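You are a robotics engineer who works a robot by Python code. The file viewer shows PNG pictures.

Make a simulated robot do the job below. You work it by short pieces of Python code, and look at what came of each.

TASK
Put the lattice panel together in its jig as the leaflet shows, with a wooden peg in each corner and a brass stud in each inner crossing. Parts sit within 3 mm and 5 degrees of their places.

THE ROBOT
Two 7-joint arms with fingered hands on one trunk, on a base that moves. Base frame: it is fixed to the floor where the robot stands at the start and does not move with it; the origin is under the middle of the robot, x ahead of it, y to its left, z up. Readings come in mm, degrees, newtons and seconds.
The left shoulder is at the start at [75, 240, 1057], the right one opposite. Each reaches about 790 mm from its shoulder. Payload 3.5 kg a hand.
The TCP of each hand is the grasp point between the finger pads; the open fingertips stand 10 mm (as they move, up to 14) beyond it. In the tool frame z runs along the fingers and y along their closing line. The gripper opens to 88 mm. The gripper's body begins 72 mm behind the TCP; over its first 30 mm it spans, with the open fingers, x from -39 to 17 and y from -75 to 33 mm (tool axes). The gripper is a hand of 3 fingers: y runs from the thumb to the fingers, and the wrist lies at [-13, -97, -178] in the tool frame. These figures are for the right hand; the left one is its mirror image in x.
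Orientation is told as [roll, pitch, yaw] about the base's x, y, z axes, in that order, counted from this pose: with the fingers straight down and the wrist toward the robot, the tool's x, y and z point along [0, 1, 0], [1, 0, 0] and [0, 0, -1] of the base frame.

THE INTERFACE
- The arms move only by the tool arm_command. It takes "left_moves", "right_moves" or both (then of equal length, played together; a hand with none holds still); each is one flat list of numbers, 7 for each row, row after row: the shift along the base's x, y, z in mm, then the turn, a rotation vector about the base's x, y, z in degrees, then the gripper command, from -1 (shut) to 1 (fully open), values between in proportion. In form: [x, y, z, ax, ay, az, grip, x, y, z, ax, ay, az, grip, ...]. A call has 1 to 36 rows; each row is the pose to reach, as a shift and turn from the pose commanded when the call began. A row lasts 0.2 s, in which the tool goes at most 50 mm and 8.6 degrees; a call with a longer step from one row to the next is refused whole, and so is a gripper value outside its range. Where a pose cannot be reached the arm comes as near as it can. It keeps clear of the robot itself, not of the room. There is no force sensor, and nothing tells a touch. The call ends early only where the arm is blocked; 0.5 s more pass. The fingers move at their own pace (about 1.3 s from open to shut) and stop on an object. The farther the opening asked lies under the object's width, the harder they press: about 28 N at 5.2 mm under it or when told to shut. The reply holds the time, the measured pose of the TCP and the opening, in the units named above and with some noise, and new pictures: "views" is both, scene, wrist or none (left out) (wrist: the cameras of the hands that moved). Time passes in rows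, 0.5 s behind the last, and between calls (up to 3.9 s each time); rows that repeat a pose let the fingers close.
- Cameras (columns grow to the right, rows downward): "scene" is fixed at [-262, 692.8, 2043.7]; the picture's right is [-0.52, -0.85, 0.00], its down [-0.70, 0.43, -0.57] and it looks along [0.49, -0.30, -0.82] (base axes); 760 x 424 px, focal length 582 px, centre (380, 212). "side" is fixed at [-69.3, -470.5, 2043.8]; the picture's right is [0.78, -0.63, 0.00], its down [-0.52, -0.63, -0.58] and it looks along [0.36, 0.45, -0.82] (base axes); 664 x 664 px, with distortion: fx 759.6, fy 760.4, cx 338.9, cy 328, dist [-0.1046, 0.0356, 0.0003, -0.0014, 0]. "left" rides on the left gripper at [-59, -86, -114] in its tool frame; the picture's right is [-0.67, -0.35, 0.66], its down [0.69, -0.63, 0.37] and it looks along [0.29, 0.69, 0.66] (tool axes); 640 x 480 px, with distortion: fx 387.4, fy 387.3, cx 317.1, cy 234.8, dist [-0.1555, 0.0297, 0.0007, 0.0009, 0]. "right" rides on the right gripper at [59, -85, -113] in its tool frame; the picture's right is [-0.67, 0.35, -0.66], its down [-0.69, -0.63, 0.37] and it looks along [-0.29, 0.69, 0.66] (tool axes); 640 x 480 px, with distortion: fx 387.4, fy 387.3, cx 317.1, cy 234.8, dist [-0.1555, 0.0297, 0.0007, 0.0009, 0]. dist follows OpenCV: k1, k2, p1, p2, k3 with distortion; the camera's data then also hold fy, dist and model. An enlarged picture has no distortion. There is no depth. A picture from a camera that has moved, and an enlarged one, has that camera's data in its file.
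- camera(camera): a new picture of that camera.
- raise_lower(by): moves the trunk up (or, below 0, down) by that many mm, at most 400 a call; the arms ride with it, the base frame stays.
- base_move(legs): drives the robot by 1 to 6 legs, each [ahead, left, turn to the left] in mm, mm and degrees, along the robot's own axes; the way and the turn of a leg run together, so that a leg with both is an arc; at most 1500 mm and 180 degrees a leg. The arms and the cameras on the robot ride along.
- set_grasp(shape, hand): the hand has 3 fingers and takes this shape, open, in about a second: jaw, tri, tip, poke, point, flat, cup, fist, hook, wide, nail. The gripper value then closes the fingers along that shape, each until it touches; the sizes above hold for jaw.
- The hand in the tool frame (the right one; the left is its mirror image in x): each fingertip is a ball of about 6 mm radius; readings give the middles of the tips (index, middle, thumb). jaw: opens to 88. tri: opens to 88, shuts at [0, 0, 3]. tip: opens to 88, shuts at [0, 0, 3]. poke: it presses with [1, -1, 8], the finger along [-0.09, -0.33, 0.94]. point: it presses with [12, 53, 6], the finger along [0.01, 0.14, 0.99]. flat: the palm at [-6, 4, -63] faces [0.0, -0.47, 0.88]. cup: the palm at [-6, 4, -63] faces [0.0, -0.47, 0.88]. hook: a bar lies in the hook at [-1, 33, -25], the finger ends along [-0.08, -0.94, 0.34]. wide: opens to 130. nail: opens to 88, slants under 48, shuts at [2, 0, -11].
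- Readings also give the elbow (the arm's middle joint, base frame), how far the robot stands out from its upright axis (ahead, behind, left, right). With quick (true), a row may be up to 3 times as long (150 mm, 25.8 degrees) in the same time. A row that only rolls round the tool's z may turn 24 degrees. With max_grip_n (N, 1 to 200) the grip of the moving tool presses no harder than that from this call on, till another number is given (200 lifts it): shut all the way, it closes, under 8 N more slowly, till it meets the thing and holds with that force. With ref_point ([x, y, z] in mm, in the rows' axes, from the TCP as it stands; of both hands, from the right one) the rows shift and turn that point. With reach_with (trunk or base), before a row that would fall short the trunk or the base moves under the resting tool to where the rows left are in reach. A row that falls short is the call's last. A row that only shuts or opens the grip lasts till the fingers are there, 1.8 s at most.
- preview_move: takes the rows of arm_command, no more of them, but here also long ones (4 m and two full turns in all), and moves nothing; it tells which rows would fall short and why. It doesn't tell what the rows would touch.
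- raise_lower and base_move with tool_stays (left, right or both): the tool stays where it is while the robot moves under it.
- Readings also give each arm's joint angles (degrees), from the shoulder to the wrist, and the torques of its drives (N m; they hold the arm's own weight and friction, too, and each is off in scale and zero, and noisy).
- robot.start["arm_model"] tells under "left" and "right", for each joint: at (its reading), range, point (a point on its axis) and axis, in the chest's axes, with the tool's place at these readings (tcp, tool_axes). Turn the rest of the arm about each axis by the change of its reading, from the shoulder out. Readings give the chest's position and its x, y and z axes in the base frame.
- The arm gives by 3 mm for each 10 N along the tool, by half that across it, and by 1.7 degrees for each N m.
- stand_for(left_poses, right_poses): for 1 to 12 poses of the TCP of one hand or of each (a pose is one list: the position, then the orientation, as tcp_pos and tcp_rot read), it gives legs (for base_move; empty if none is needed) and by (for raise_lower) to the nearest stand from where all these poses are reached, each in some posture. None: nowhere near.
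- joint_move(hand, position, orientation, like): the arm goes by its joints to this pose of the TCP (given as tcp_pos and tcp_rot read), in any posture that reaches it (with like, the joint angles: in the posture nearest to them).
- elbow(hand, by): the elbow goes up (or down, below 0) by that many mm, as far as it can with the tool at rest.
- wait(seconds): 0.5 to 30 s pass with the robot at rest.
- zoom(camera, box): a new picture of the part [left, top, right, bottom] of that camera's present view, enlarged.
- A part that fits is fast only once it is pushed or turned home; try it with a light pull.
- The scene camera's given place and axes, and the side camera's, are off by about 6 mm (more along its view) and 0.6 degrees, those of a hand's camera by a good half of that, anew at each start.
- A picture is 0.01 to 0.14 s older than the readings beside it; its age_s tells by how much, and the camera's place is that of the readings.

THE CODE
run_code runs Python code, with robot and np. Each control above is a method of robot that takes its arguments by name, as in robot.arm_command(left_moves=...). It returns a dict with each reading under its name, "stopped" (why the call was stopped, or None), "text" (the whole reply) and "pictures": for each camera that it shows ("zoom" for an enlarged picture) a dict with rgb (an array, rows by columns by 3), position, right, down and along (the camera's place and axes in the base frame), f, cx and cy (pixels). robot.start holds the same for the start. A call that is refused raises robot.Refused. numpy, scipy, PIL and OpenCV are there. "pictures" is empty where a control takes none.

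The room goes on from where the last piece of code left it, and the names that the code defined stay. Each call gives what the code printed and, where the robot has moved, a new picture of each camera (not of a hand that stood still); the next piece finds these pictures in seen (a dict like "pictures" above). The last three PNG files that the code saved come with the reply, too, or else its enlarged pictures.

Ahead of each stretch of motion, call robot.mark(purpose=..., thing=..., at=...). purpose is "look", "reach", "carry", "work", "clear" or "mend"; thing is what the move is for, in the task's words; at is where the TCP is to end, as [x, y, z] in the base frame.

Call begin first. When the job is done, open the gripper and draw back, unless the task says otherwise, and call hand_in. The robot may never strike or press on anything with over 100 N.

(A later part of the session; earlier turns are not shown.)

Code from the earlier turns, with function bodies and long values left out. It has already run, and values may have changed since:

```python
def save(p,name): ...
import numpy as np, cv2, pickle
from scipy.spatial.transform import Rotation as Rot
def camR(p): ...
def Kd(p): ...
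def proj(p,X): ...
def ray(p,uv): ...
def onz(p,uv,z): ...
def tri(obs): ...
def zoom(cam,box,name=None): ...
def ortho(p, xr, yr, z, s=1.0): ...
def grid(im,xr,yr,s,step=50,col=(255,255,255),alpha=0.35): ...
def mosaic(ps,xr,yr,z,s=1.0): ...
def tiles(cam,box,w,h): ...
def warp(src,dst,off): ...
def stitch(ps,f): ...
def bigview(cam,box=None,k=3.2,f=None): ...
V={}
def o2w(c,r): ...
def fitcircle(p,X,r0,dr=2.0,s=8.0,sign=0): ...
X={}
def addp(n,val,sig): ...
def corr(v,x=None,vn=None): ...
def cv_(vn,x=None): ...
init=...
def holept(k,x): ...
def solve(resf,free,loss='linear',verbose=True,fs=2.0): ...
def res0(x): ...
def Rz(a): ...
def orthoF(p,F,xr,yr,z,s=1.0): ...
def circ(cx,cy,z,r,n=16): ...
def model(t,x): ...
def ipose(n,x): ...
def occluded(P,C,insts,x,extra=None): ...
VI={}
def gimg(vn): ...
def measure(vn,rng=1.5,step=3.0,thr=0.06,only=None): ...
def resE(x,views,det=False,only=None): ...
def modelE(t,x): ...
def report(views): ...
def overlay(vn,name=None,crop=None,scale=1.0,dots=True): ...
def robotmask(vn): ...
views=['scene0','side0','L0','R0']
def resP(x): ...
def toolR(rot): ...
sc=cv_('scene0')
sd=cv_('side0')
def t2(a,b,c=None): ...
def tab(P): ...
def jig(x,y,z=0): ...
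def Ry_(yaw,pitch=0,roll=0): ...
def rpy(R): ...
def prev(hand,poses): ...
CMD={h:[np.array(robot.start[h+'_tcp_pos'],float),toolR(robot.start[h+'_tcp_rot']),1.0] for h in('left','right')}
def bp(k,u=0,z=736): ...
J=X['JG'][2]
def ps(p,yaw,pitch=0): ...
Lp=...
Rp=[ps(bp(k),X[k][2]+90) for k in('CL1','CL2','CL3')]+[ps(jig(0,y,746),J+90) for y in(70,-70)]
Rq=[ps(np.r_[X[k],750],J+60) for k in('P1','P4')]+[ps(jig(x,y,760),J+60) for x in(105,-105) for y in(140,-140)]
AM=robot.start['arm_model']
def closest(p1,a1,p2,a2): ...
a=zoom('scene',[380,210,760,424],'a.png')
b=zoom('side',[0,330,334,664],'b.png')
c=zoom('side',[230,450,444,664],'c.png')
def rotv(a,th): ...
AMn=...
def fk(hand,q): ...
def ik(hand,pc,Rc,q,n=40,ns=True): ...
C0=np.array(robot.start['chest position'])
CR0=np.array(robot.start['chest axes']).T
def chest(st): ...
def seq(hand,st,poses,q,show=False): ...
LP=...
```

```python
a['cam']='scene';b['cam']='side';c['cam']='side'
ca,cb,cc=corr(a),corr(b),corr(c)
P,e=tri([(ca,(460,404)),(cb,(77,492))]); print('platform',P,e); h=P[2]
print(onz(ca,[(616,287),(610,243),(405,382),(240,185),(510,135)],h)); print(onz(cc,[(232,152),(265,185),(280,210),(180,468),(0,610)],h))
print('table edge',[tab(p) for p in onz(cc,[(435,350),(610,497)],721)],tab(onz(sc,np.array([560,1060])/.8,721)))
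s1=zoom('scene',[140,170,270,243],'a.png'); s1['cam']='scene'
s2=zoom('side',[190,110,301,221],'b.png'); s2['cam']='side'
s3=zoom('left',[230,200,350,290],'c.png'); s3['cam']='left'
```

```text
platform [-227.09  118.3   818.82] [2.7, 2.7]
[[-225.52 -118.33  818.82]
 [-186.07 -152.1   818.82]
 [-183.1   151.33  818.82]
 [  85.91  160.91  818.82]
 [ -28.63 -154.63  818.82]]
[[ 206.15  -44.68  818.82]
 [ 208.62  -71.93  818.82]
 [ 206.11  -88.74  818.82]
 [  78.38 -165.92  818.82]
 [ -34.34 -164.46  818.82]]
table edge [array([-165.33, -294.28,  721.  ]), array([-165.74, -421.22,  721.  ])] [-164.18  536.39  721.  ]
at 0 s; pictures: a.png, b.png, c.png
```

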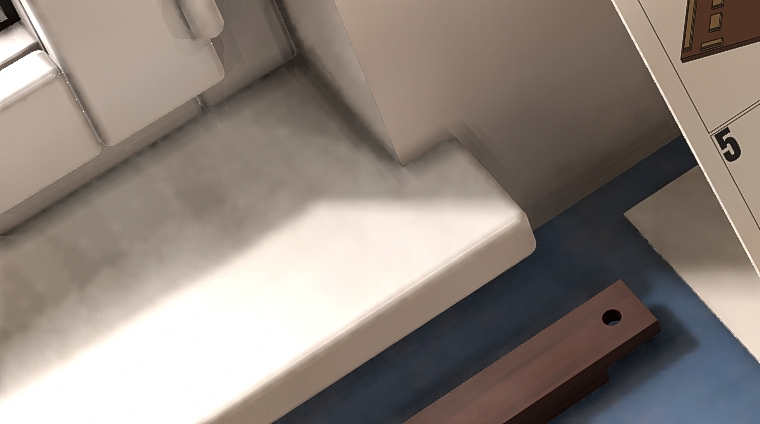

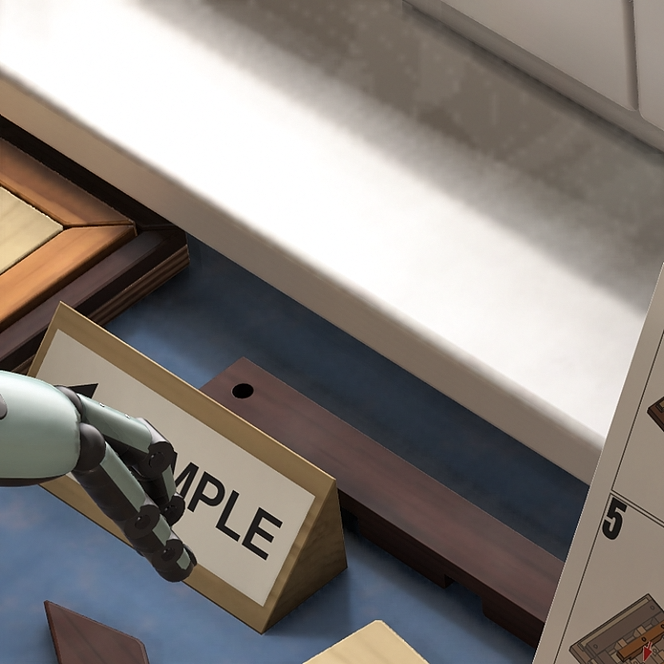

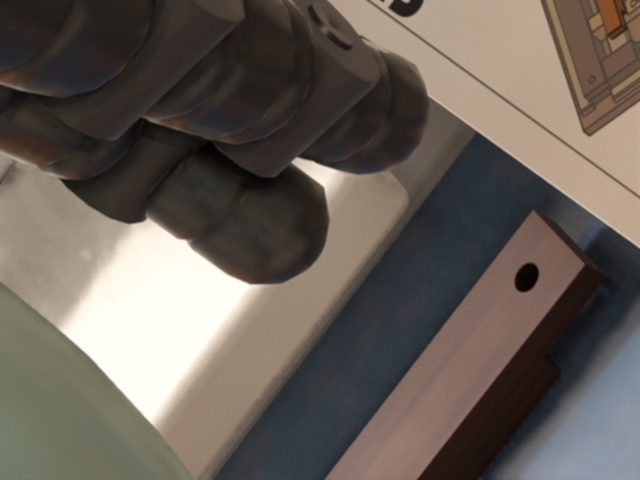

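```python
for u1,u3 in (((525,214),(390,173)),((536,248),(410,203))):
    P,e=tri([(corr(s1),u1),(corr(s3),u3)]); print('sill',P,e,tab(P))
print(tab(onz(corr(s2),(590,484),P[2])),tab(onz(corr(s2),(0,112),P[2])))
print('table back',tab(onz(corr(s1),(620,178),721)),tab(onz(sd,np.array([1478,770])/.8,721)))
MIR=np.array([1,1,-1,1,-1,-1,-1])
def best(hand,st,p,R):
    c,Rc=chest(st); rg=AMn[hand]['rg']; b=None
    for q0 in ([55,46,-47,102,103,-76,-16],[50,20,-60,95,40,-115,100],[70,30,-55,50,80,-60,20]):
        q0=np.array(q0)*(1 if hand=='left' else MIR)
        q,e,pts=ik(hand,Rc.T@(p-c),Rc.T@R,q0,n=30)
        mg=np.minimum(q-rg[:,0],rg[:,1]-q); v=mg.min() if e<2 else -e
        if b is None or v>b[0]: b=(v,mg.argmin()+1,q,Rc@pts[3]+c)
        if e<2: break
    return b
LP=[('LD2',bp('LD2',23,790),Ry_(J-90)),('far',jig(105,23,746),Ry_(J)),('nearhi',jig(-105,23,780),Ry_(J)),('CDr',jig(0,-140,746),Ry_(J-90)),('CD2',bp('CD2',-12),Ry_(J)),('CD2t',bp('CD2',-12),Ry_(J,-15))]
RP=[('CL2',bp('CL2'),Ry_(X['CL2'][2]+90)),('CL3',bp('CL3',-67),Ry_(J+90)),('y70',jig(0,70,746),Ry_(J+90)),('y0n',jig(-67,0,780),Ry_(J+90)),('y-70',jig(0,-70,780),Ry_(J+90)),('P4',np.r_[X['P4'],750],Ry_(J+45)),('P1',np.r_[X['P1'],750],Ry_(J+45)),('nr',jig(-105,-140,790),Ry_(J+45)),('nl',jig(-105,140,790),Ry_(J+45)),('nl90',jig(-105,140,790),Ry_(J+90)),('fl',jig(105,140,760),Ry_(J+45))]
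print(tab([0,0,0]), Ry_(0,-15)@[-13,-97,-178])
for jy in (-20,40,100):
  for dz in (0,60,120):
    p=jig(-385,jy); st=(p[0],p[1],J,dz)
    print(np.round(st),'L',' '.join('%s:%d(%d)'%((n,)+best('left',st,p,R)[:2]) for n,p,R in LP),' R',' '.join('%s:%d(%d)'%((n,)+best('right',st,p,R)[:2]) for n,p,R in RP))
for dz in (0,60,150):
    st=(0,0,0,dz)
    print(np.round(st),'L',' '.join('%s:%d(%d)'%((n,)+best('left',st,p,R)[:2]) for n,p,R in LP),' R',' '.join('%s:%d(%d)'%((n,)+best('right',st,p,R)[:2]) for n,p,R in RP))
```

```text
sill [692.28 575.29 759.01] [3.0, 3.0] [410.87 369.34 759.01]
sill [678.58 576.68 754.23] [0.4, 0.4] [397.65 373.18 754.23]
[397.62 419.04 754.23] [397.79 769.65 754.23]
table back [428.75 313.11 721.  ] [ 430.74 -419.77  721.  ]
[-374.05  -71.25    0.  ] [-139.76  -13.    146.83]
[-20.  48.  10.   0.] L LD2:27(5) far:29(4) nearhi:-15(4) CDr:41(4) CD2:-31(4) CD2t:28(4)  R CL2:40(4) CL3:48(5) y70:18(5) y0n:12(5) y-70:19(4) P4:40(5) P1:19(5) nr:-183(4) nl:6(5) nl90:2(5) fl:19(5)
[-20.  48.  10.  60.] L LD2:33(5) far:36(4) nearhi:4(4) CDr:42(2) CD2:-42(4) CD2t:-24(4)  R CL2:47(4) CL3:48(5) y70:18(5) y0n:10(5) y-70:25(4) P4:41(5) P1:19(5) nr:-168(4) nl:-5(5) nl90:0(5) fl:14(5)
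[-20.  48.  10. 120.] L LD2:39(5) far:42(2) nearhi:13(4) CDr:38(2) CD2:-103(4) CD2t:-55(4)  R CL2:51(5) CL3:37(4) y70:19(5) y0n:9(5) y-70:25(5) P4:42(5) P1:20(5) nr:-186(5) nl:-45(5) nl90:11(5) fl:10(5)
[-31. 107.  10.   0.] L LD2:32(4) far:38(4) nearhi:9(4) CDr:35(2) CD2:20(4) CD2t:46(4)  R CL2:48(4) CL3:50(5) y70:21(5) y0n:7(4) y-70:17(4) P4:44(5) P1:26(5) nr:-192(4) nl:-8(5) nl90:2(5) fl:14(5)
[-31. 107.  10.  60.] L LD2:37(4) far:37(2) nearhi:14(4) CDr:32(2) CD2:-24(4) CD2t:30(4)  R CL2:55(4) CL3:49(5) y70:20(5) y0n:13(4) y-70:23(4) P4:44(5) P1:26(5) nr:-95(4) nl:-70(5) nl90:0(5) fl:9(5)
[-31. 107.  10. 120.] L LD2:44(4) far:34(2) nearhi:22(4) CDr:28(2) CD2:-44(4) CD2t:-20(4)  R CL2:53(5) CL3:37(4) y70:20(5) y0n:14(5) y-70:30(5) P4:33(4) P1:27(5) nr:-58(5) nl:-138(5) nl90:6(5) fl:4(5)
[-42. 166.  10.   0.] L LD2:27(4) far:31(2) nearhi:5(2) CDr:24(2) CD2:38(4) CD2t:56(4)  R CL2:54(6) CL3:52(5) y70:23(4) y0n:4(4) y-70:17(4) P4:40(4) P1:33(5) nr:-133(4) nl:-76(5) nl90:4(5) fl:12(5)
[-42. 166.  10.  60.] L LD2:32(4) far:29(2) nearhi:14(2) CDr:21(2) CD2:17(4) CD2t:43(4)  R CL2:58(6) CL3:49(4) y70:23(5) y0n:10(4) y-70:23(4) P4:25(4) P1:33(5) nr:-46(4) nl:-167(5) nl90:2(5) fl:6(5)
[-42. 166.  10. 120.] L LD2:39(4) far:26(2) nearhi:19(2) CDr:17(2) CD2:-36(4) CD2t:10(4)  R CL2:55(5) CL3:32(4) y70:24(5) y0n:19(4) y-70:31(4) P4:-22(4) P1:34(5) nr:5(4) nl:-241(5) nl90:1(5) fl:1(5)
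[0 0 0 0] L LD2:21(5) far:13(4) nearhi:-193(4) CDr:21(4) CD2:-22(4) CD2t:32(4)  R CL2:41(4) CL3:37(2) y70:23(7) y0n:14(5) y-70:27(5) P4:38(5) P1:16(7) nr:-134(4) nl:12(2) nl90:7(7) fl:14(2)
[ 0  0  0 60] L LD2:27(5) far:20(4) nearhi:-93(4) CDr:28(4) CD2:-39(4) CD2t:-14(4)  R CL2:48(4) CL3:26(4) y70:25(5) y0n:12(5) y-70:26(5) P4:38(5) P1:16(5) nr:-198(4) nl:7(2) nl90:7(5) fl:9(2)
[  0   0   0 150] L LD2:33(5) far:35(4) nearhi:8(4) CDr:42(4) CD2:-106(4) CD2t:-76(4)  R CL2:48(5) CL3:-41(4) y70:21(2) y0n:12(5) y-70:26(5) P4:35(4) P1:20(5) nr:-237(5) nl:0(5) nl90:8(5) fl:-94(2)
at 0 s; pictures: none, as the robot has not moved
```

```python
for jx,jy,dz in ((-390,60,60),(-410,70,50)):
  p=jig(jx,jy); st=(p[0],p[1],J,dz); print(np.round(st))
  print(' L',' '.join('%s:%d(%d)'%((n,)+best('left',st,p,R)[:2]) for n,p,R in LP),' R',' '.join('%s:%d(%d)'%((n,)+best('right',st,p,R)[:2]) for n,p,R in RP[:5]))
  for n,p in (('nr',jig(-105,-140,780)),('nl',jig(-105,140,780)),('fl',jig(105,140,780)),('fr',jig(105,-140,780)),('s nl',jig(-35,70,780)),('s nr',jig(-35,-70,780)),('P1',np.r_[X['P1'],750]),('P4',np.r_[X['P4'],750])):
    print(n,' '.join('%d:%d(%d)'%((y,)+best('right',st,p,Ry_(J+y))[:2]) for y in(0,30,60,90,110,130,150)))
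```

```text
[-39. 126.  10.  60.]
 L LD2:36(4) far:34(2) nearhi:18(4) CDr:28(2) CD2:-21(4) CD2t:32(4)  R CL2:57(5) CL3:50(4) y70:22(5) y0n:13(4) y-70:23(4)
nr 0:-331(4) 30:-148(4) 60:-10(4) 90:6(4) 110:11(4) 130:15(4) 150:17(4)
nl 0:10(5) 30:-47(5) 60:-114(5) 90:1(5) 110:21(5) 130:35(4) 150:41(2)
fl 0:12(5) 30:4(5) 60:3(5) 90:35(5) 110:40(2) 130:35(2) 150:27(2)
fr 0:-88(5) 30:11(5) 60:28(5) 90:46(5) 110:53(5) 130:56(5) 150:51(6)
s nl 0:-3(5) 30:-140(5) 60:-43(5) 90:17(5) 110:31(4) 130:38(4) 150:46(4)
s nr 0:-243(4) 30:-185(4) 60:4(5) 90:17(4) 110:23(4) 130:29(4) 150:33(4)
P1 0:0(5) 30:13(5) 60:39(5) 90:51(5) 110:46(4) 130:31(4) 150:-2(4)
P4 0:9(7) 30:39(5) 60:8(4) 90:-51(4) 110:-81(4) 130:-99(4) 150:-108(4)
[-61. 132.  10.  50.]
 L LD2:39(4) far:34(2) nearhi:17(2) CDr:27(2) CD2:-40(4) CD2t:18(4)  R CL2:58(5) CL3:40(4) y70:25(5) y0n:15(4) y-70:27(4)
nr 0:-298(4) 30:-107(4) 60:1(4) 90:9(4) 110:14(4) 130:18(4) 150:20(4)
nl 0:9(5) 30:-51(5) 60:-90(5) 90:5(5) 110:25(5) 130:36(4) 150:43(2)
fl 0:13(5) 30:7(5) 60:7(5) 90:38(5) 110:40(2) 130:35(2) 150:23(4)
fr 0:-53(5) 30:1(5) 60:31(5) 90:48(5) 110:54(5) 130:56(6) 150:49(6)
s nl 0:-3(5) 30:-121(5) 60:0(5) 90:21(5) 110:33(4) 130:41(4) 150:48(4)
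s nr 0:-227(4) 30:-137(5) 60:9(5) 90:19(4) 110:26(4) 130:32(4) 150:36(4)
P1 0:4(5) 30:17(5) 60:41(5) 90:52(4) 110:35(4) 130:-8(4) 150:-26(4)
P4 0:11(7) 30:41(5) 60:-23(4) 90:-71(4) 110:-104(4) 130:-129(4) 150:-133(4)
at 0 s; pictures: none, as the robot has not moved
```

```python
LOG=[]
def keep(r):
    global LAST
    LAST=r; LOG.append({k:v for k,v in r.items() if k!='pictures'}); return r
robot.mark(purpose='reach',thing='first dark long rail',at=[float(a) for a in bp('LD1',23)])
r=keep(robot.base_move(legs=[[-30,126,10.4]])); print(r['text'])
```

```text
time: 1.7
left_tcp_pos: [206.6, 628.3, 1032.1]
left_tcp_rot: [-0.1, 0.0, 10.6]
left_gripper_width: 87.7
left_shape: jaw
left_fingertips: [[-4.8, 48.8, 1.8], [8.6, 50.2, 2.7], [-0.4, -49.9, 1.7]]
left_joint angles: [-30.5, 77.5, 80.8, 126.8, 129.8, -106.7, 54.7]
left_joint torques: [-0.31, 8.82, 4.26, -1.77, -0.17, 0.21, 0.06]
left_elbow: [-127.8, 656.3, 1049.6]
right_tcp_pos: [451.8, -117.7, 1030.7]
right_tcp_rot: [-0.1, 0.1, 10.7]
right_gripper_width: 87.5
right_shape: jaw
right_fingertips: [[5.1, 49.3, 1.6], [-8.7, 50.1, 3.7], [-0.4, -49.6, 0.7]]
right_joint angles: [91.1, 115.3, -54.7, 131.5, -109.5, 80.0, -155.9]
right_joint torques: [4.04, 3.03, 4.14, -2.49, -0.24, -0.19, 0.03]
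right_elbow: [170.1, -364.4, 1175.1]
trunk travel left (down, up): [-145.0, 310.0]
robot x, y, heading: [-45.7, 128.1, 10.6]
stands out: [504.0, 261.0, 601.0, 591.0]
chest position: [4.4, 134.8, 1060.3]
chest axes: [[0.9511, 0.179, -0.2515], [-0.1854, 0.9827, -0.0018], [0.2468, 0.0484, 0.9678]]
at 2 s; pictures: scene, right, left, side
```

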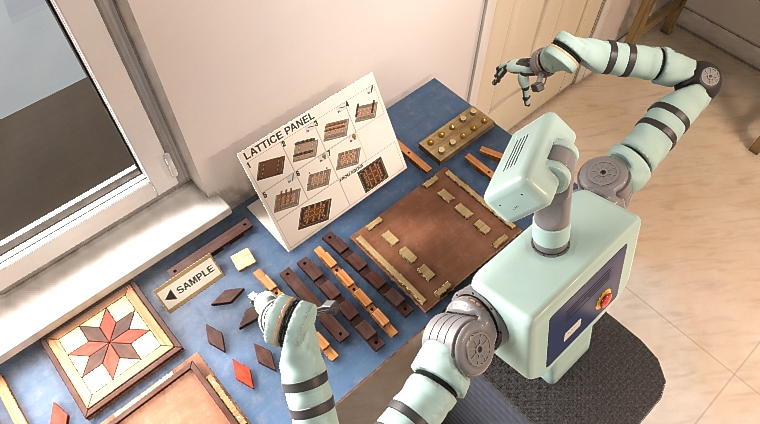

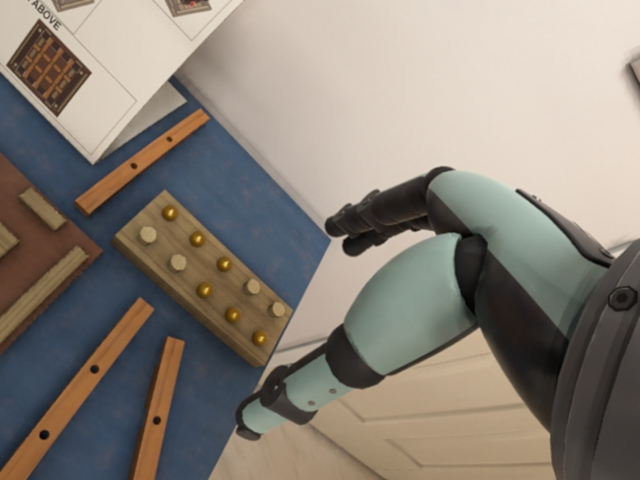

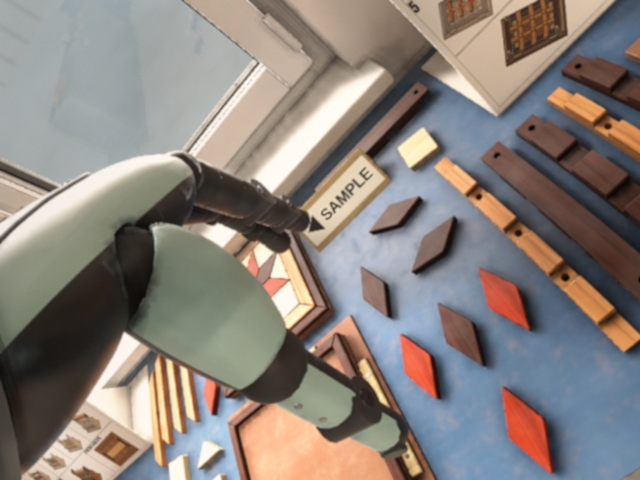

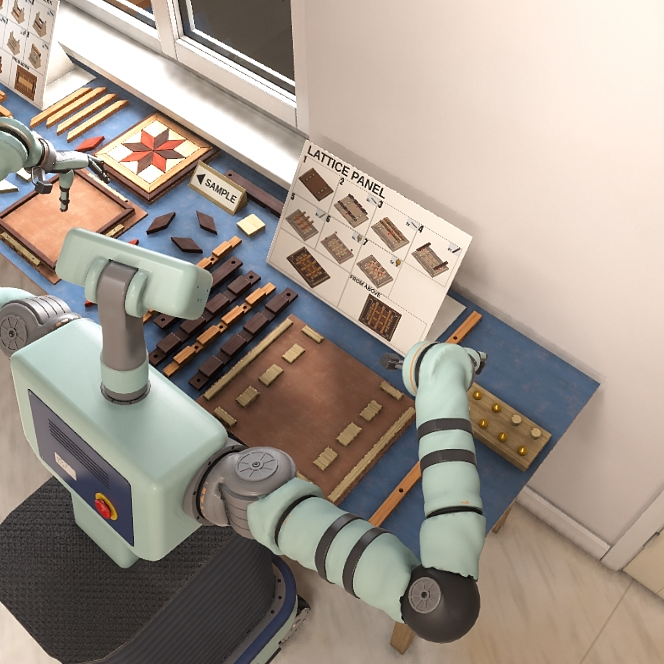

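```python
TABLE=list(init)+['JG']
def addview(vn,cam,box=None,insts=None,k=3.2):
    V[vn]=bigview(cam,box,k); VI[vn]=list(insts or TABLE); robotmask(vn)
    if cam in('left','right'):
        V[vn]['tcp']=(np.array(LAST[cam+'_tcp_pos']),toolR(LAST[cam+'_tcp_rot'])); V[vn]['tips']=np.array(LAST[cam+'_fingertips'])
        addp('v_'+vn,np.zeros(6),[.7,.7,.7,.08,.08,.08])
        print(vn,'cam in tool',(V[vn]['position']-V[vn]['tcp'][0])@V[vn]['tcp'][1],(camR(V[vn])@V[vn]['tcp'][1]).ravel()*57.3)
for vn,h in(('L0','left'),('R0','right')):
    addp('v_'+vn,np.zeros(6),[.7,.7,.7,.08,.08,.08]); R=toolR(robot.start[h+'_tcp_rot']); print((V[vn]['position']-robot.start[h+'_tcp_pos'])@R,(camR(V[vn])@R).ravel()*57.3)
addview('scene1','scene',[150,100,560,380],k=4); addview('side1','side',[130,150,560,540],k=4)
addview('L1','left',[330,30,640,380]); addview('R1','right',[0,80,320,480])
views+=['scene1','side1','L1','R1']
for vn in('L1','R1'):
    for rng in(5,2.5):
        measure(vn,rng); solve(lambda x:resE(x,[vn]),['v_'+vn],'cauchy',rng<3)
for rng in (1.5,1.0):
    for vn in views: measure(vn,rng)
    sol=solve(lambda x:np.r_[resE(x,views),resP(x)],list(X),'cauchy',rng==1.0)
report(views)
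overlay('L1','a.png'); overlay('R1','b.png')
```

```text
[ -60.55  -85.99 -113.4 ] [-38.44 -19.88  37.56  39.2  -36.13  20.99  16.4   39.78  37.84]
[  60.5  -84.  -114.4] [-38.38  19.97 -37.57 -39.26 -36.13  20.9  -16.41  39.74  37.88]
L1 cam in tool [ -59.85  -87.87 -112.2 ] [-38.36 -20.03  37.55  39.29 -36.09  20.89  16.35  39.74  37.9 ]
R1 cam in tool [  58.28  -84.5  -111.55] [-38.33  20.   -37.6  -39.33 -36.04  20.92 -16.35  39.8   37.84]
v_L1 [-1.64 -0.03  0.35  0.05 -0.   -0.24] +- [0.11 0.17 0.09 0.02 0.01 0.02]
v_R1 [ 0.42 -1.71 -1.23 -0.08  0.11 -0.01] +- [0.24 0.15 0.13 0.01 0.03 0.02]
cam_scene [-1.2   0.99  4.74 -0.66  0.16 -0.37] +- [2.05 1.62 3.22 0.02 0.06 0.09]
cam_side [ 2.77 -0.91 -3.77 -0.11  0.07 -0.14] +- [1.95 1.57 3.17 0.01 0.06 0.09]
cam_left [ 2.11 -2.78  6.27 -0.03 -0.36 -0.34] +- [1.63 1.7  2.01 0.09 0.07 0.09]
cam_right [ 0.23  0.2  -7.55  0.31  0.11  0.04] +- [1.66 1.67 2.03 0.09 0.08 0.09]
zt [721.13] +- [2.33]
T [20.15] +- [0.08]
s [70.05] +- [0.19]
zp [754.88] +- [2.28]
LD1 [352.81 353.6   12.45] +- [1.79 1.71 0.11]
LD2 [316.65 451.86   9.68] +- [1.82 1.8  0.11]
CD1 [340.4  509.7   10.08] +- [1.88 1.9  0.11]
LL1 [326.15 404.35   8.82] +- [1.79 1.75 0.11]
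LL2 [347.43 559.72  11.38] +- [1.94 1.99 0.11]
CD2 [615.96 662.89 100.31] +- [2.39 2.37 0.11]
CL1 [ 408.38 -108.58   11.28] +- [1.83 1.74 0.11]
CL2 [ 423.97 -198.82   32.31] +- [1.9  1.85 0.11]
CL3 [653.56  60.09  10.36] +- [2.21 1.89 0.11]
P1 [571.16 -26.68] +- [2.08 1.84]
P2 [579.29 -70.89] +- [2.1  1.87]
P3 [ 640.01 -151.27] +- [2.25 2.  ]
P4 [ 648.16 -195.54] +- [2.29 2.06]
w [29.86 20.23] +- [0.08 0.06]
rh [4.17] +- [0.01]
hj [10.46] +- [1.7]
jd [  0.78   1.99   9.21 103.14  12.89 105.1   24.91  16.23 125.04] +- [0.02 0.5  1.67 0.28 0.04 0.29 0.09 0.05 0.35]
JG [355.32 136.93  10.47] +- [1.72 1.59 0.11]
v_L0 [ 0.74 -0.    0.16 -0.03 -0.02  0.1 ] +- [0.52 0.54 0.51 0.06 0.06 0.06]
v_R0 [-0.28  0.48  0.09  0.05 -0.02 -0.02] +- [0.58 0.57 0.56 0.06 0.07 0.06]
v_L1 [-0.58 -0.22  0.19  0.02 -0.02 -0.13] +- [0.53 0.56 0.52 0.06 0.06 0.06]
v_R1 [ 0.3  -0.47 -0.5  -0.02  0.03  0.02] +- [0.57 0.55 0.55 0.06 0.07 0.06]
scene0 LD1:111/0.06 LD2:84/0.07 CD1:159/0.06 LL1:73/0.07 LL2:221/0.04 CD2:204/0.13 CL1:186/0.04 CL2:200/0.04 CL3:113/0.06 JG:604/0.33
side0 LD1:66/0.11 LD2:84/0.08 CD1:82/0.06 LL1:46/0.08 LL2:127/0.05 CD2:177/0.08 CL1:200/0.08 CL2:200/0.05 CL3:200/0.07 JG:422/0.14
L0 LD1:131/0.05 LD2:151/0.06 CD1:159/0.05 LL1:170/0.07 LL2:167/0.09 CD2:110/0.14 JG:121/0.20
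R0 CL2:78/0.09 CL3:33/0.01
scene1 LD1:213/0.05 LD2:198/0.05 CD1:174/0.05 LL1:221/0.07 LL2:87/0.04 CD2:205/0.13 CL1:81/0.04 CL2:43/0.03 CL3:113/0.05 JG:631/0.30
side1 LD1:210/0.06 LD2:180/0.05 CD1:112/0.07 LL1:218/0.06 LL2:87/0.05 CD2:175/0.12 CL1:109/0.09 CL3:84/0.07 JG:654/0.15
L1 LD1:78/0.08 LD2:114/0.07 CD1:175/0.06 LL1:92/0.06 LL2:218/0.10 CD2:135/0.15
R1 CL1:164/0.03 CL2:126/0.01 CL3:200/0.04 JG:125/0.10
at 2 s; pictures: a.png, b.png
```

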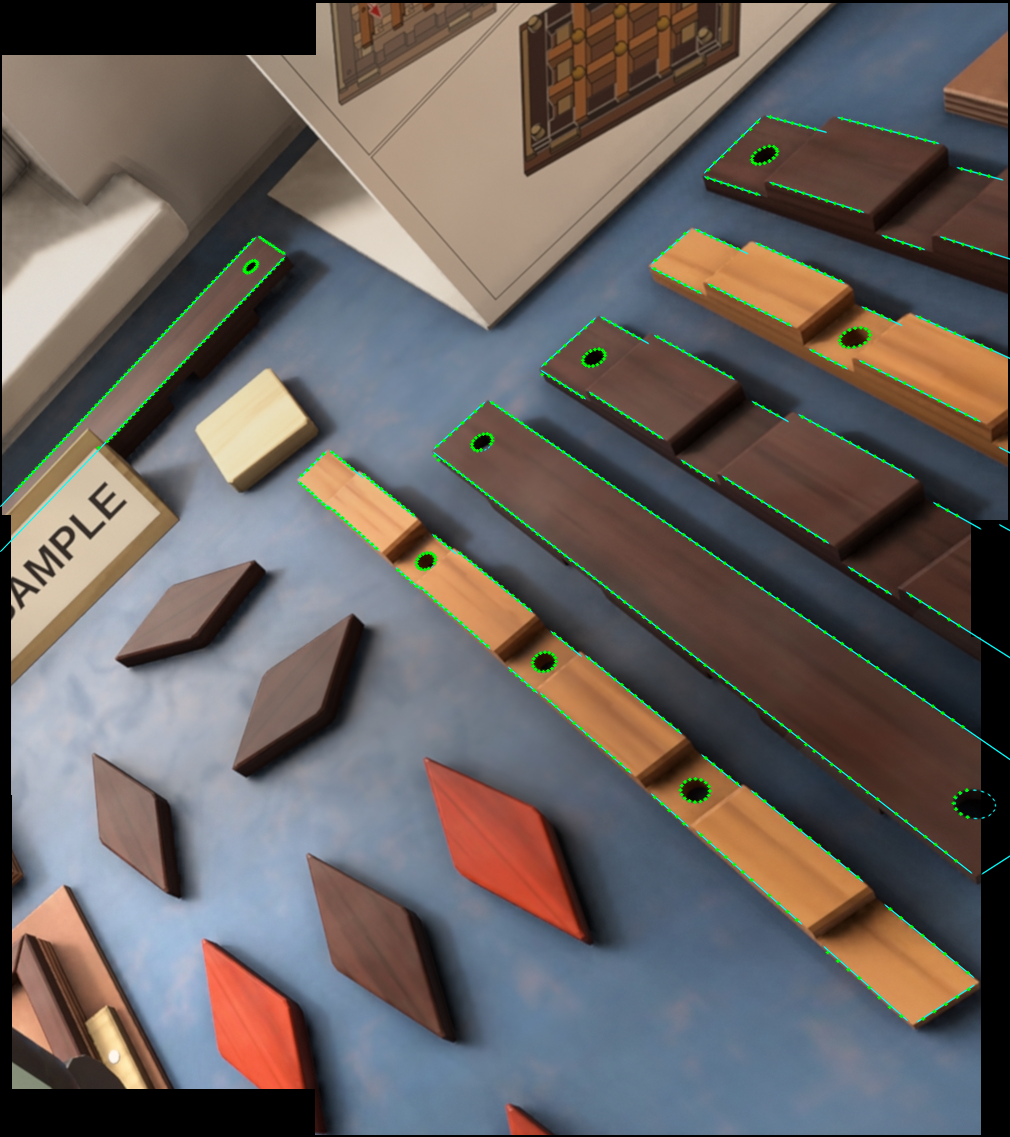

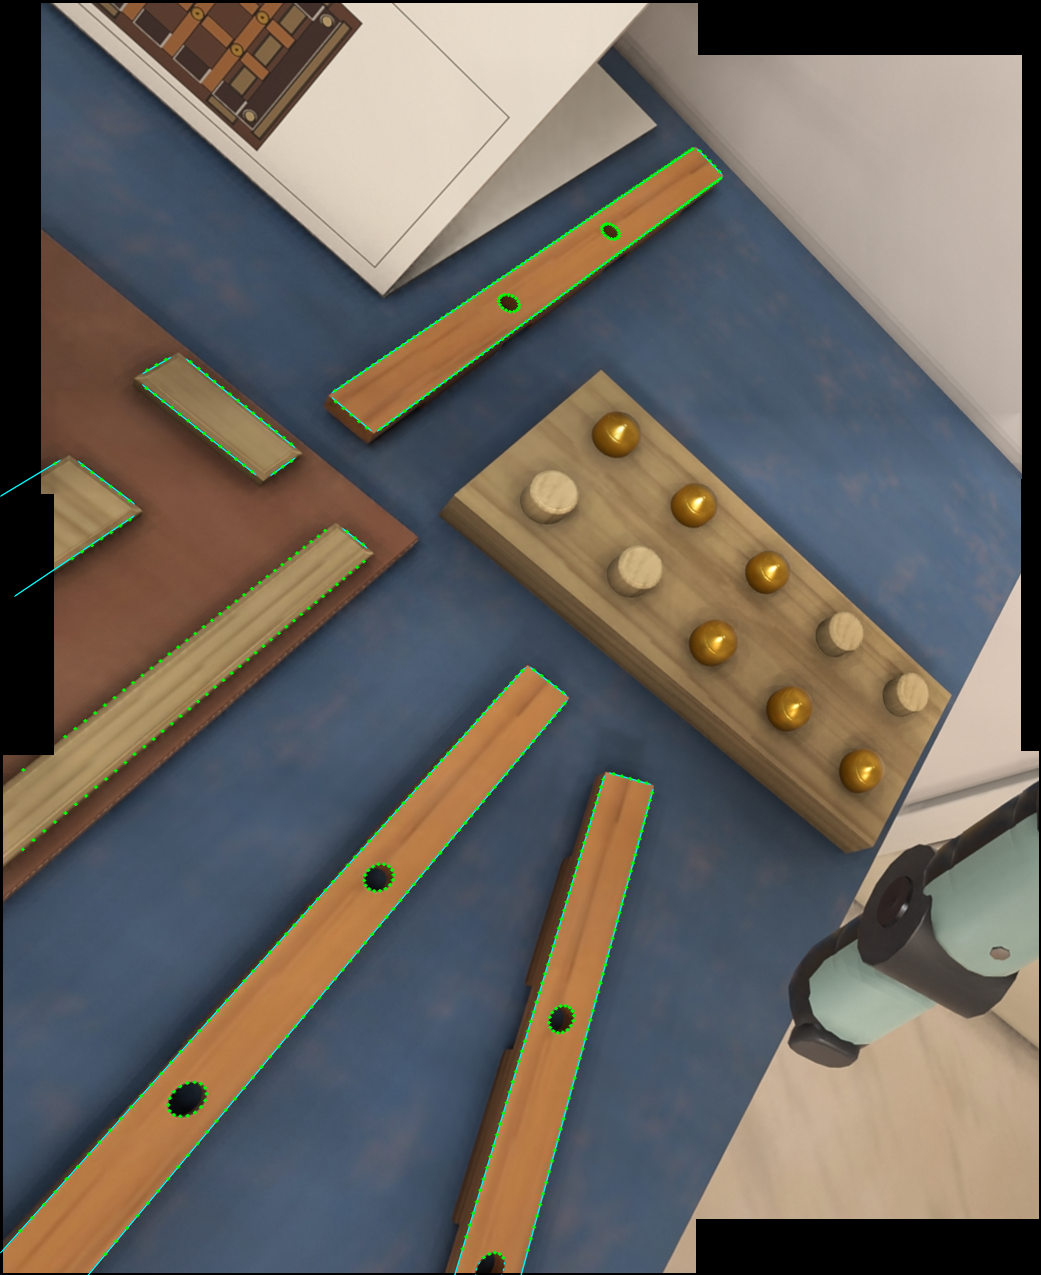

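```python
mot2=r'''
MOUNT={'left':np.array([-59,-86,-114.]),'right':np.array([59,-85,-113.])}
def on(R):
    U,_,Vt=np.linalg.svd(R); return U@Vt
MR={'left':on(np.array([[-38.40,-19.96,37.56],[39.26,-36.10,20.93],[16.38,39.76,37.86]])),'right':on(np.array([[-38.40,19.96,-37.56],[-39.26,-36.10,20.93],[-16.38,39.76,37.86]]))}
def handpose(p,hand):
    R=camR(p).T@MR[hand]; return np.array(p['position'])-R@MOUNT[hand],R
def G(w): return float(np.clip(w/44-1,-1,1))
from scipy.spatial.transform import Slerp
def mkpath(hand,wps,v=42,w=7.5,acc=14,blend=40,vend=None,start=None):
    """wps: (pos,R,grip[,blend]); corners rounded; returns poses, one per row"""
    p0,Rr,g0=start or CMD[hand]
    Ps=[np.array(p0)]+[np.array(a[0],float) for a in wps]; Rs=[Rr]+[a[1] for a in wps]; Gs=[g0]+[a[2] for a in wps]
    bl=[0]+[(a[3] if len(a)>3 else blend) for a in wps]
    Q=[np.r_[p,Rot.from_matrix(R@Rr.T).as_rotvec(degrees=True),g] for p,R,g in zip(Ps,Rs,Gs)]
    cost=lambda d:np.maximum(np.linalg.norm(d[...,:3],axis=-1),np.linalg.norm(d[...,3:6],axis=-1)*v/w)
    pts=[Q[0]]
    for i in range(1,len(Q)-1):
        a,b=Q[i-1]-Q[i],Q[i+1]-Q[i]; la,lb=cost(a)+1e-9,cost(b)+1e-9
        A=Q[i]+a*min(bl[i]/la,.5 if i>1 else .9); B=Q[i]+b*min(bl[i]/lb,.5 if i<len(Q)-2 else .9)
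        for t in np.linspace(0,1,15): pts.append((1-t)**2*A+2*t*(1-t)*Q[i]+t*t*B)
    pts.append(Q[-1]); pts=np.array(pts)
    s=np.r_[0,np.cumsum(cost(np.diff(pts,axis=0))+1e-6)]; L=s[-1]
    ss=np.linspace(0,L,400); vv=np.minimum(v,np.minimum(np.sqrt(2*acc*ss+4),np.sqrt(2*(vend or acc)*(L-ss)+1)))
    tt=np.r_[0,np.cumsum(np.diff(ss)/(.5*(vv[1:]+vv[:-1])))]; n=max(1,int(np.ceil(tt[-1])))
    si=np.interp(np.arange(1,n+1)/n*tt[-1],tt,ss)
    out=np.stack([np.interp(si,s,pts[:,k]) for k in range(7)],1)
    return [(o[:3],Rot.from_rotvec(o[3:6],degrees=True).as_matrix()@Rr,float(np.clip(o[6],-1,1))) for o in out]
def torows(hand,poses):
    p0,Rr,g=CMD[hand]; rows=[]
    for p,R,g in poses: rows+=list(np.array(p)-p0)+list(Rot.from_matrix(R@Rr.T).as_rotvec(degrees=True))+[g]
    return [float(a) for a in rows]
def pv(hand,poses): return robot.preview_move(**{hand+'_moves':torows(hand,poses)})['text'].split('\n')[0]
def status(hand):
    r=LAST; p,R=handpose(robot.camera(camera=hand)['pictures'][hand],hand); c=CMD[hand]
    print('t',r['time'],hand,'stopped',r['stopped'],'| cmd',c[0],rpy(c[1]),'\n cam-tcp - cmd',p-c[0],Rot.from_matrix(R@c[1].T).as_rotvec(degrees=True),'| read - cmd',np.array(r[hand+'_tcp_pos'])-c[0],Rot.from_matrix(toolR(r[hand+'_tcp_rot'])@c[1].T).as_rotvec(degrees=True))
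    print(' width',r[hand+'_gripper_width'],'tips',r[hand+'_fingertips'],'q',r[hand+'_joint angles'],'elbow',r[hand+'_elbow'],'chest',r['chest position'])
    return p,R
def go(hand,poses,show=True,**kw):
    assert len(poses)<=36,len(poses)
    r=keep(robot.arm_command(**{hand+'_moves':torows(hand,poses)},**kw))
    CMD[hand]=[np.array(poses[-1][0],float),poses[-1][1],poses[-1][2]]
    extra=[l for l in r['text'].split('\n') if not any(l.startswith(k) for k in('time','left_','right_','trunk','robot x','stands','chest'))]
    if extra: print('NOTE',extra)
    if r['stopped']: print(r['text']); raise RuntimeError('stopped: %s'%r['stopped'])
    if show: return status(hand)
def mark(purpose,thing,at): robot.mark(purpose=purpose,thing=thing,at=[round(float(a),1) for a in at])
'''
exec(mot2)
for h,vn in(('left','L1'),('right','R1')):
    p,R=handpose(V[vn],h); CMD[h]=[p,R,1.0]; print(h,p,rpy(R))
J=X['JG'][2]
a=X['LD1'][2]-90
pre=bp('LD1',23,785)
path=mkpath('left',[(pre+[-15,20,50],Ry_(a),G(44)),(pre,Ry_(a),G(42))])
print(len(path),pv('left',path))
base=[(pre+[-15,20,50],Ry_(a),0),(pre,Ry_(a),0),(bp('LD1',23),Ry_(a),0),(pre,Ry_(a),0)]
for xj in(105,35,-35,-105):
    print(xj,pv('left',base+[(jig(xj,23,785),Ry_(J),0),(jig(xj,23,746),Ry_(J),0)]))
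```

```text
left [ 204.86  627.06 1030.23] [-0.08  0.06 10.55]
right [ 452.54 -118.25 1029.33] [-0.14  0.08 10.79]
16 every row is in reach
105 every row is in reach
35 every row is in reach
-35 every row is in reach
-105 left hand would fall short: row 5, 6 (row 5: joint 7 at its end (1 is at the shoulder); short by 33.0 mm and 12.0 degrees; another posture of the arm reaches the last pose; with reach_with the robot looks for a place from which the rows are in reach)
at 2 s; pictures: scene, side
```

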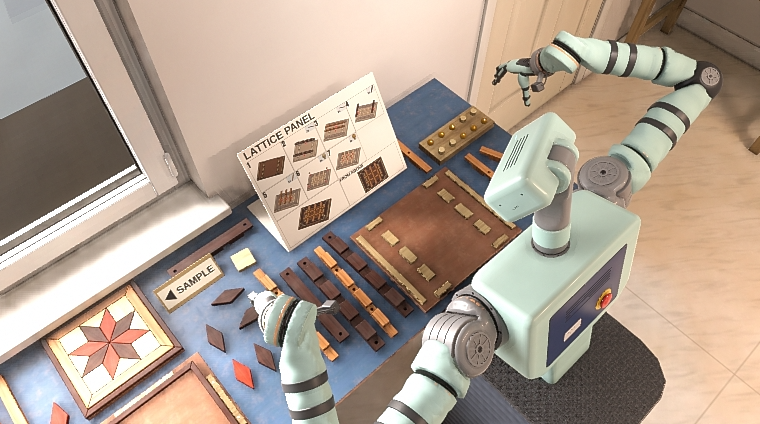

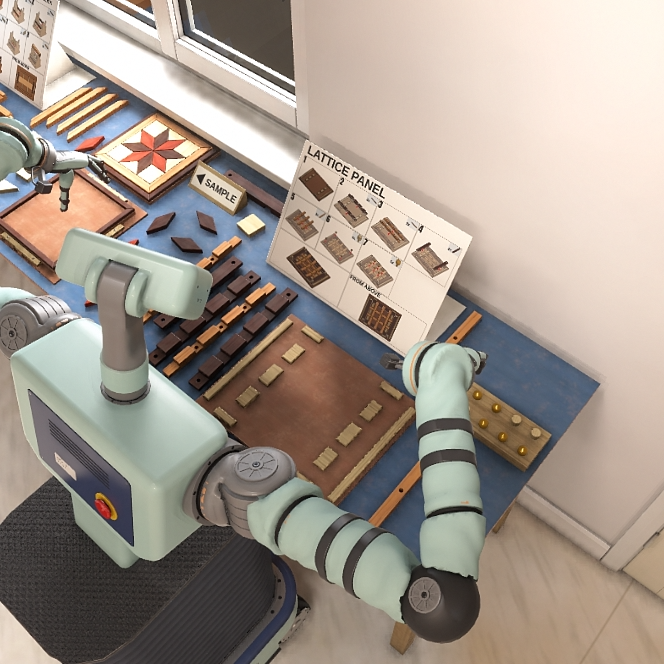

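```python
r=keep(robot.raise_lower(by=60)); print(r['text'])
for h in('left','right'):
    p,R=handpose(robot.camera(camera=h)['pictures'][h],h); print(h,p-CMD[h][0],rpy(R)); CMD[h]=[p,R,1.0]
path=mkpath('left',[(pre+[-15,20,50],Ry_(a),G(44)),(pre,Ry_(a),G(42))])
print(len(path),pv('left',path))
for xj in(105,35,-35,-105):
    print(xj,pv('left',base+[(jig(xj,23,785),Ry_(J),0),(jig(xj,23,746),Ry_(J),0)]))
for t in(0,-10,-15,-20): print(t,pv('left',base+[(bp('CD2',-12,830),Ry_(J,t),0),(bp('CD2',-12),Ry_(J,t),0)]))
```

```text
time: 3.0
left_tcp_pos: [206.8, 626.9, 1091.4]
left_tcp_rot: [0.1, 0.2, 10.5]
left_gripper_width: 87.7
left_shape: jaw
left_fingertips: [[-4.8, 48.8, 1.8], [8.6, 50.2, 2.7], [-0.4, -49.9, 1.7]]
left_joint angles: [-39.4, 82.8, 76.9, 124.1, 124.0, -96.0, 50.1]
left_joint torques: [0.74, 7.96, 5.21, -2.34, -0.01, 0.07, 0.12]
left_elbow: [-148.3, 650.7, 1145.4]
right_tcp_pos: [453.3, -120.7, 1088.7]
right_tcp_rot: [-0.2, 0.0, 10.7]
right_gripper_width: 87.5
right_shape: jaw
right_fingertips: [[5.1, 49.3, 1.6], [-8.7, 50.1, 3.7], [-0.4, -49.6, 0.7]]
right_joint angles: [62.0, 107.2, -31.0, 126.2, -114.0, 82.5, -156.6]
right_joint torques: [6.09, 7.19, 4.89, -2.03, -0.13, -0.17, 0.02]
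right_elbow: [173.5, -362.7, 1228.3]
trunk travel left (down, up): [-205.0, 250.0]
robot x, y, heading: [-45.6, 127.9, 10.6]
stands out: [505.0, 261.0, 602.0, 594.0]
chest position: [-20.6, 128.7, 1126.0]
chest axes: [[0.9689, 0.1824, -0.1673], [-0.1851, 0.9827, -0.0003], [0.1644, 0.0313, 0.9859]]
left [ 1.85  0.22 61.65] [-0.01  0.21 10.57]
right [ 1.61 -1.03 59.28] [-0.23  0.01 10.73]
16 left hand would fall short: row 13, 14, 15, 16 (row 13: joint 1, 5 at its end (1 is at the shoulder); short by 32.0 mm and 6.0 degrees; another posture of the arm reaches the last pose; with reach_with the robot looks for a place from which the rows are in reach)
105 every row is in reach
35 every row is in reach
-35 every row is in reach
-105 every row is in reach
0 left hand would fall short: row 5, 6 (row 5: the arm is stretched; short by 21.0 mm and 5.0 degrees; the last pose is in reach with the trunk moved by -150.0 mm; with reach_with the robot looks for a place from which the rows are in reach)
-10 left hand would fall short: row 6 (row 6: the arm is stretched; short by 57.0 mm and 0.0 degrees; the last pose is in reach with the trunk moved by -100.0 mm; with reach_with the robot looks for a place from which the rows are in reach)
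-15 left hand would fall short: row 6 (row 6: the arm is stretched; short by 35.0 mm and 0.0 degrees; the last pose is in reach with the trunk moved by -100.0 mm; with reach_with the robot looks for a place from which the rows are in reach)
-20 left hand would fall short: row 6 (row 6: the arm is stretched; short by 20.0 mm and 0.0 degrees; the last pose is in reach with the trunk moved by -100.0 mm; with reach_with the robot looks for a place from which the rows are in reach)
at 3 s; pictures: scene, right, left, side
```

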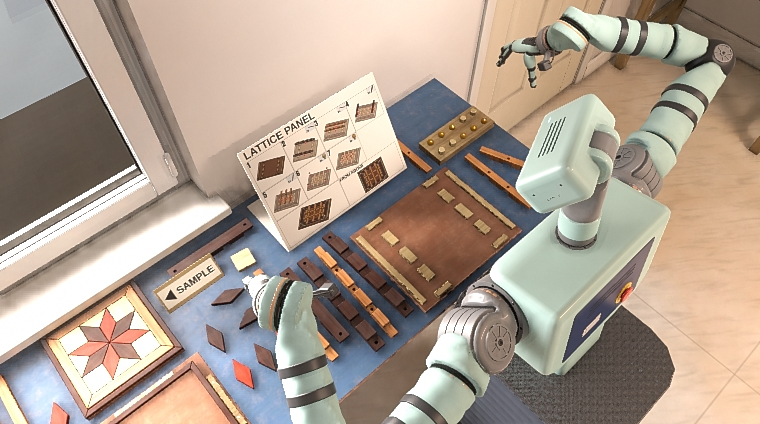

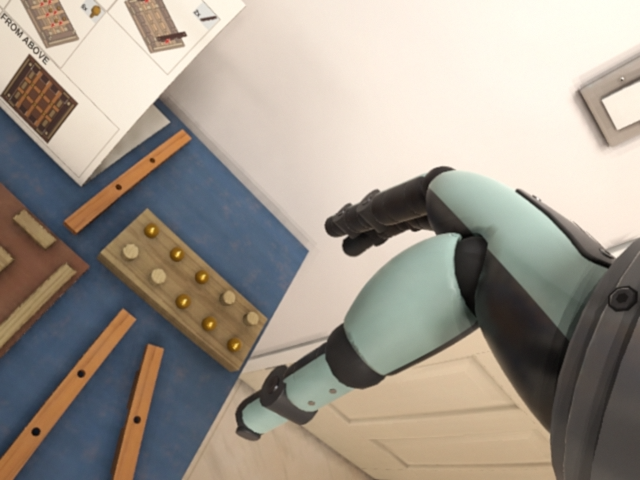

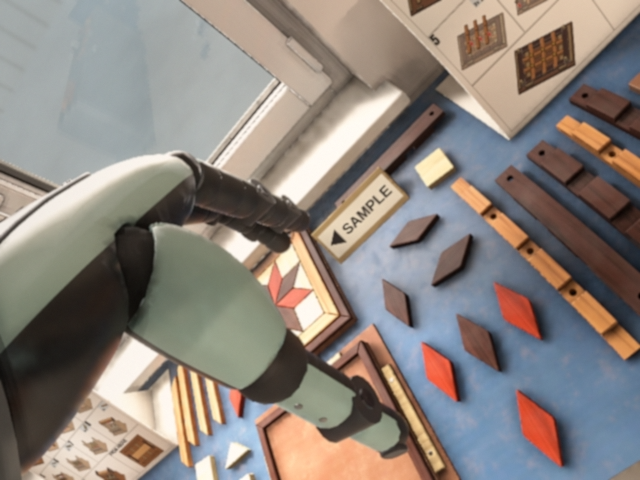

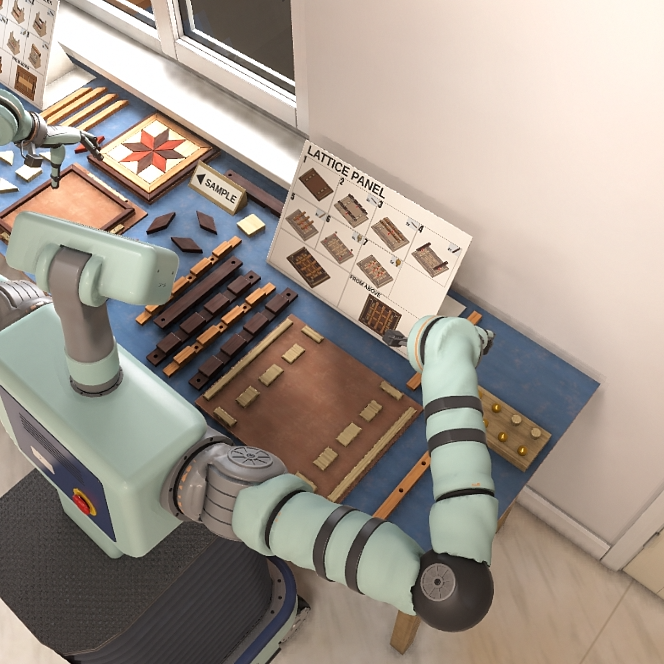

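```python
def chestnow(): return np.array(LAST['chest position']),on(np.array(LAST['chest axes']).T)
def ikw(hand,p,R,q0,**k):
    c,Rc=chestnow(); q,e,pts=ik(hand,Rc.T@(p-c),Rc.T@R,q0,**k); return q,e,Rc@pts[3]+c
def jpath(hand,q1):
    c,Rc=chestnow(); q0=np.array(LAST[hand+'_joint angles'])
    for t in np.linspace(0,1,9):
        p,R,pts,_=fk(hand,q0+(q1-q0)*t); print(round(t,2),'tcp',(Rc@p+c).round(),rpy(Rc@R).round(),'elbow',(Rc@pts[3]+c).round(),'wrist',(Rc@pts[5]+c).round())
tgt=pre+[-12,16,55]
q,e,el=ikw('left',tgt,Ry_(a),[55,46,-47,102,103,-76,-16],n=80); print(q,e,el); jpath('left',q)
qL=q
```

```text
[ 44.67  57.94 -37.83 106.93 114.94 -80.63 -21.82] 4.898108710339695e-13 [ 109.18  620.2  1000.91]
0.0 tcp [ 204.  627. 1093.] [-0.  0. 11.] elbow [-149.  649. 1144.] wrist [ 107.  622. 1271.]
0.12 tcp [ 215.  630. 1054.] [-3.  1.  4.] elbow [-139.  654. 1111.] wrist [ 121.  644. 1233.]
0.25 tcp [ 234.  621. 1013.] [-6.  1. -4.] elbow [-121.  657. 1079.] wrist [ 144.  657. 1191.]
0.38 tcp [258. 600. 974.] [ -8.   1. -13.] elbow [ -95.  658. 1050.] wrist [ 175.  657. 1150.]
0.5 tcp [286. 566. 938.] [ -9.  -0. -24.] elbow [ -61.  657. 1025.] wrist [ 212.  643. 1111.]
0.62 tcp [313. 523. 907.] [ -9.  -2. -36.] elbow [ -23.  653. 1007.] wrist [ 253.  615. 1078.]
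0.75 tcp [337. 473. 882.] [ -7.  -3. -49.] elbow [ 20. 645. 996.] wrist [ 293.  575. 1052.]
0.88 tcp [354. 422. 860.] [ -4.  -2. -63.] elbow [ 65. 634. 994.] wrist [ 328.  525. 1032.]
1.0 tcp [363. 375. 840.] [ -0.   0. -78.] elbow [ 109.  620. 1001.] wrist [ 355.  472. 1018.]
at 3 s; pictures: none, as the robot has not moved
```

```python
mark('reach','first dark long rail',bp('LD1',23))
r=keep(robot.joint_move(hand='left',position=[float(v) for v in tgt],orientation=[float(v) for v in rpy(Ry_(a))],like=[float(v) for v in qL])); print(r['text'])
CMD['left']=[tgt.copy(),Ry_(a),1.0]; status('left')
addview('L2','left')
views.append('L2')
for rng in(8,4,2.5):
    measure('L2',rng); solve(lambda x:resE(x,['L2']),['v_L2'],'cauchy',rng<3)
overlay('L2','a.png',scale=.7)
```

```text
time: 6.5
left_tcp_pos: [362.9, 374.9, 840.7]
left_tcp_rot: [-0.2, 0.1, -77.3]
left_gripper_width: 87.7
left_shape: jaw
left_fingertips: [[-4.8, 48.8, 1.8], [8.6, 50.2, 2.7], [-0.4, -49.9, 1.7]]
left_joint angles: [44.9, 59.0, -38.5, 107.8, 115.0, -79.6, -21.6]
left_joint torques: [7.95, 7.08, 5.44, 2.07, 0.36, 0.11, 0.07]
left_elbow: [109.9, 623.7, 1005.5]
right_tcp_pos: [453.1, -120.9, 1089.2]
right_tcp_rot: [-0.2, 0.0, 10.7]
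right_gripper_width: 87.5
right_shape: jaw
right_fingertips: [[5.1, 49.3, 1.6], [-8.7, 50.1, 3.7], [-0.4, -49.6, 0.7]]
right_joint angles: [60.0, 107.3, -28.9, 126.5, -114.0, 82.4, -156.4]
right_joint torques: [5.69, 6.9, 4.7, -1.9, -0.21, -0.22, 0.06]
right_elbow: [172.5, -364.6, 1224.6]
trunk travel left (down, up): [-205.0, 250.0]
robot x, y, heading: [-45.6, 127.9, 10.6]
stands out: [510.0, 261.0, 538.0, 595.0]
chest position: [-18.5, 127.3, 1127.1]
chest axes: [[0.9689, 0.1825, -0.1672], [-0.1851, 0.9827, 0.0003], [0.1643, 0.0307, 0.9859]]
t 6.5 left stopped None | cmd [363.27 374.56 840.  ] [  0.     0.   -77.55] 
 cam-tcp - cmd [-1.13 -1.27  0.01] [0.03 0.19 0.21] | read - cmd [-0.37  0.34  0.7 ] [0.05 0.22 0.25]
 width 87.7 tips [[-4.8, 48.8, 1.8], [8.6, 50.2, 2.7], [-0.4, -49.9, 1.7]] q [44.9, 59.0, -38.5, 107.8, 115.0, -79.6, -21.6] elbow [109.9, 623.7, 1005.5] chest [-18.5, 127.3, 1127.1]
L2 cam in tool [ -60.08  -84.69 -113.24] [-38.36 -19.97  37.59  39.29 -36.07  20.94  16.36  39.79  37.84]
v_L2 [-3.34  4.78  1.05 -0.05  0.08 -0.03] +- [0.05 0.05 0.03 0.01 0.01 0.01]
at 7 s; pictures: scene, left, side, a.png
```

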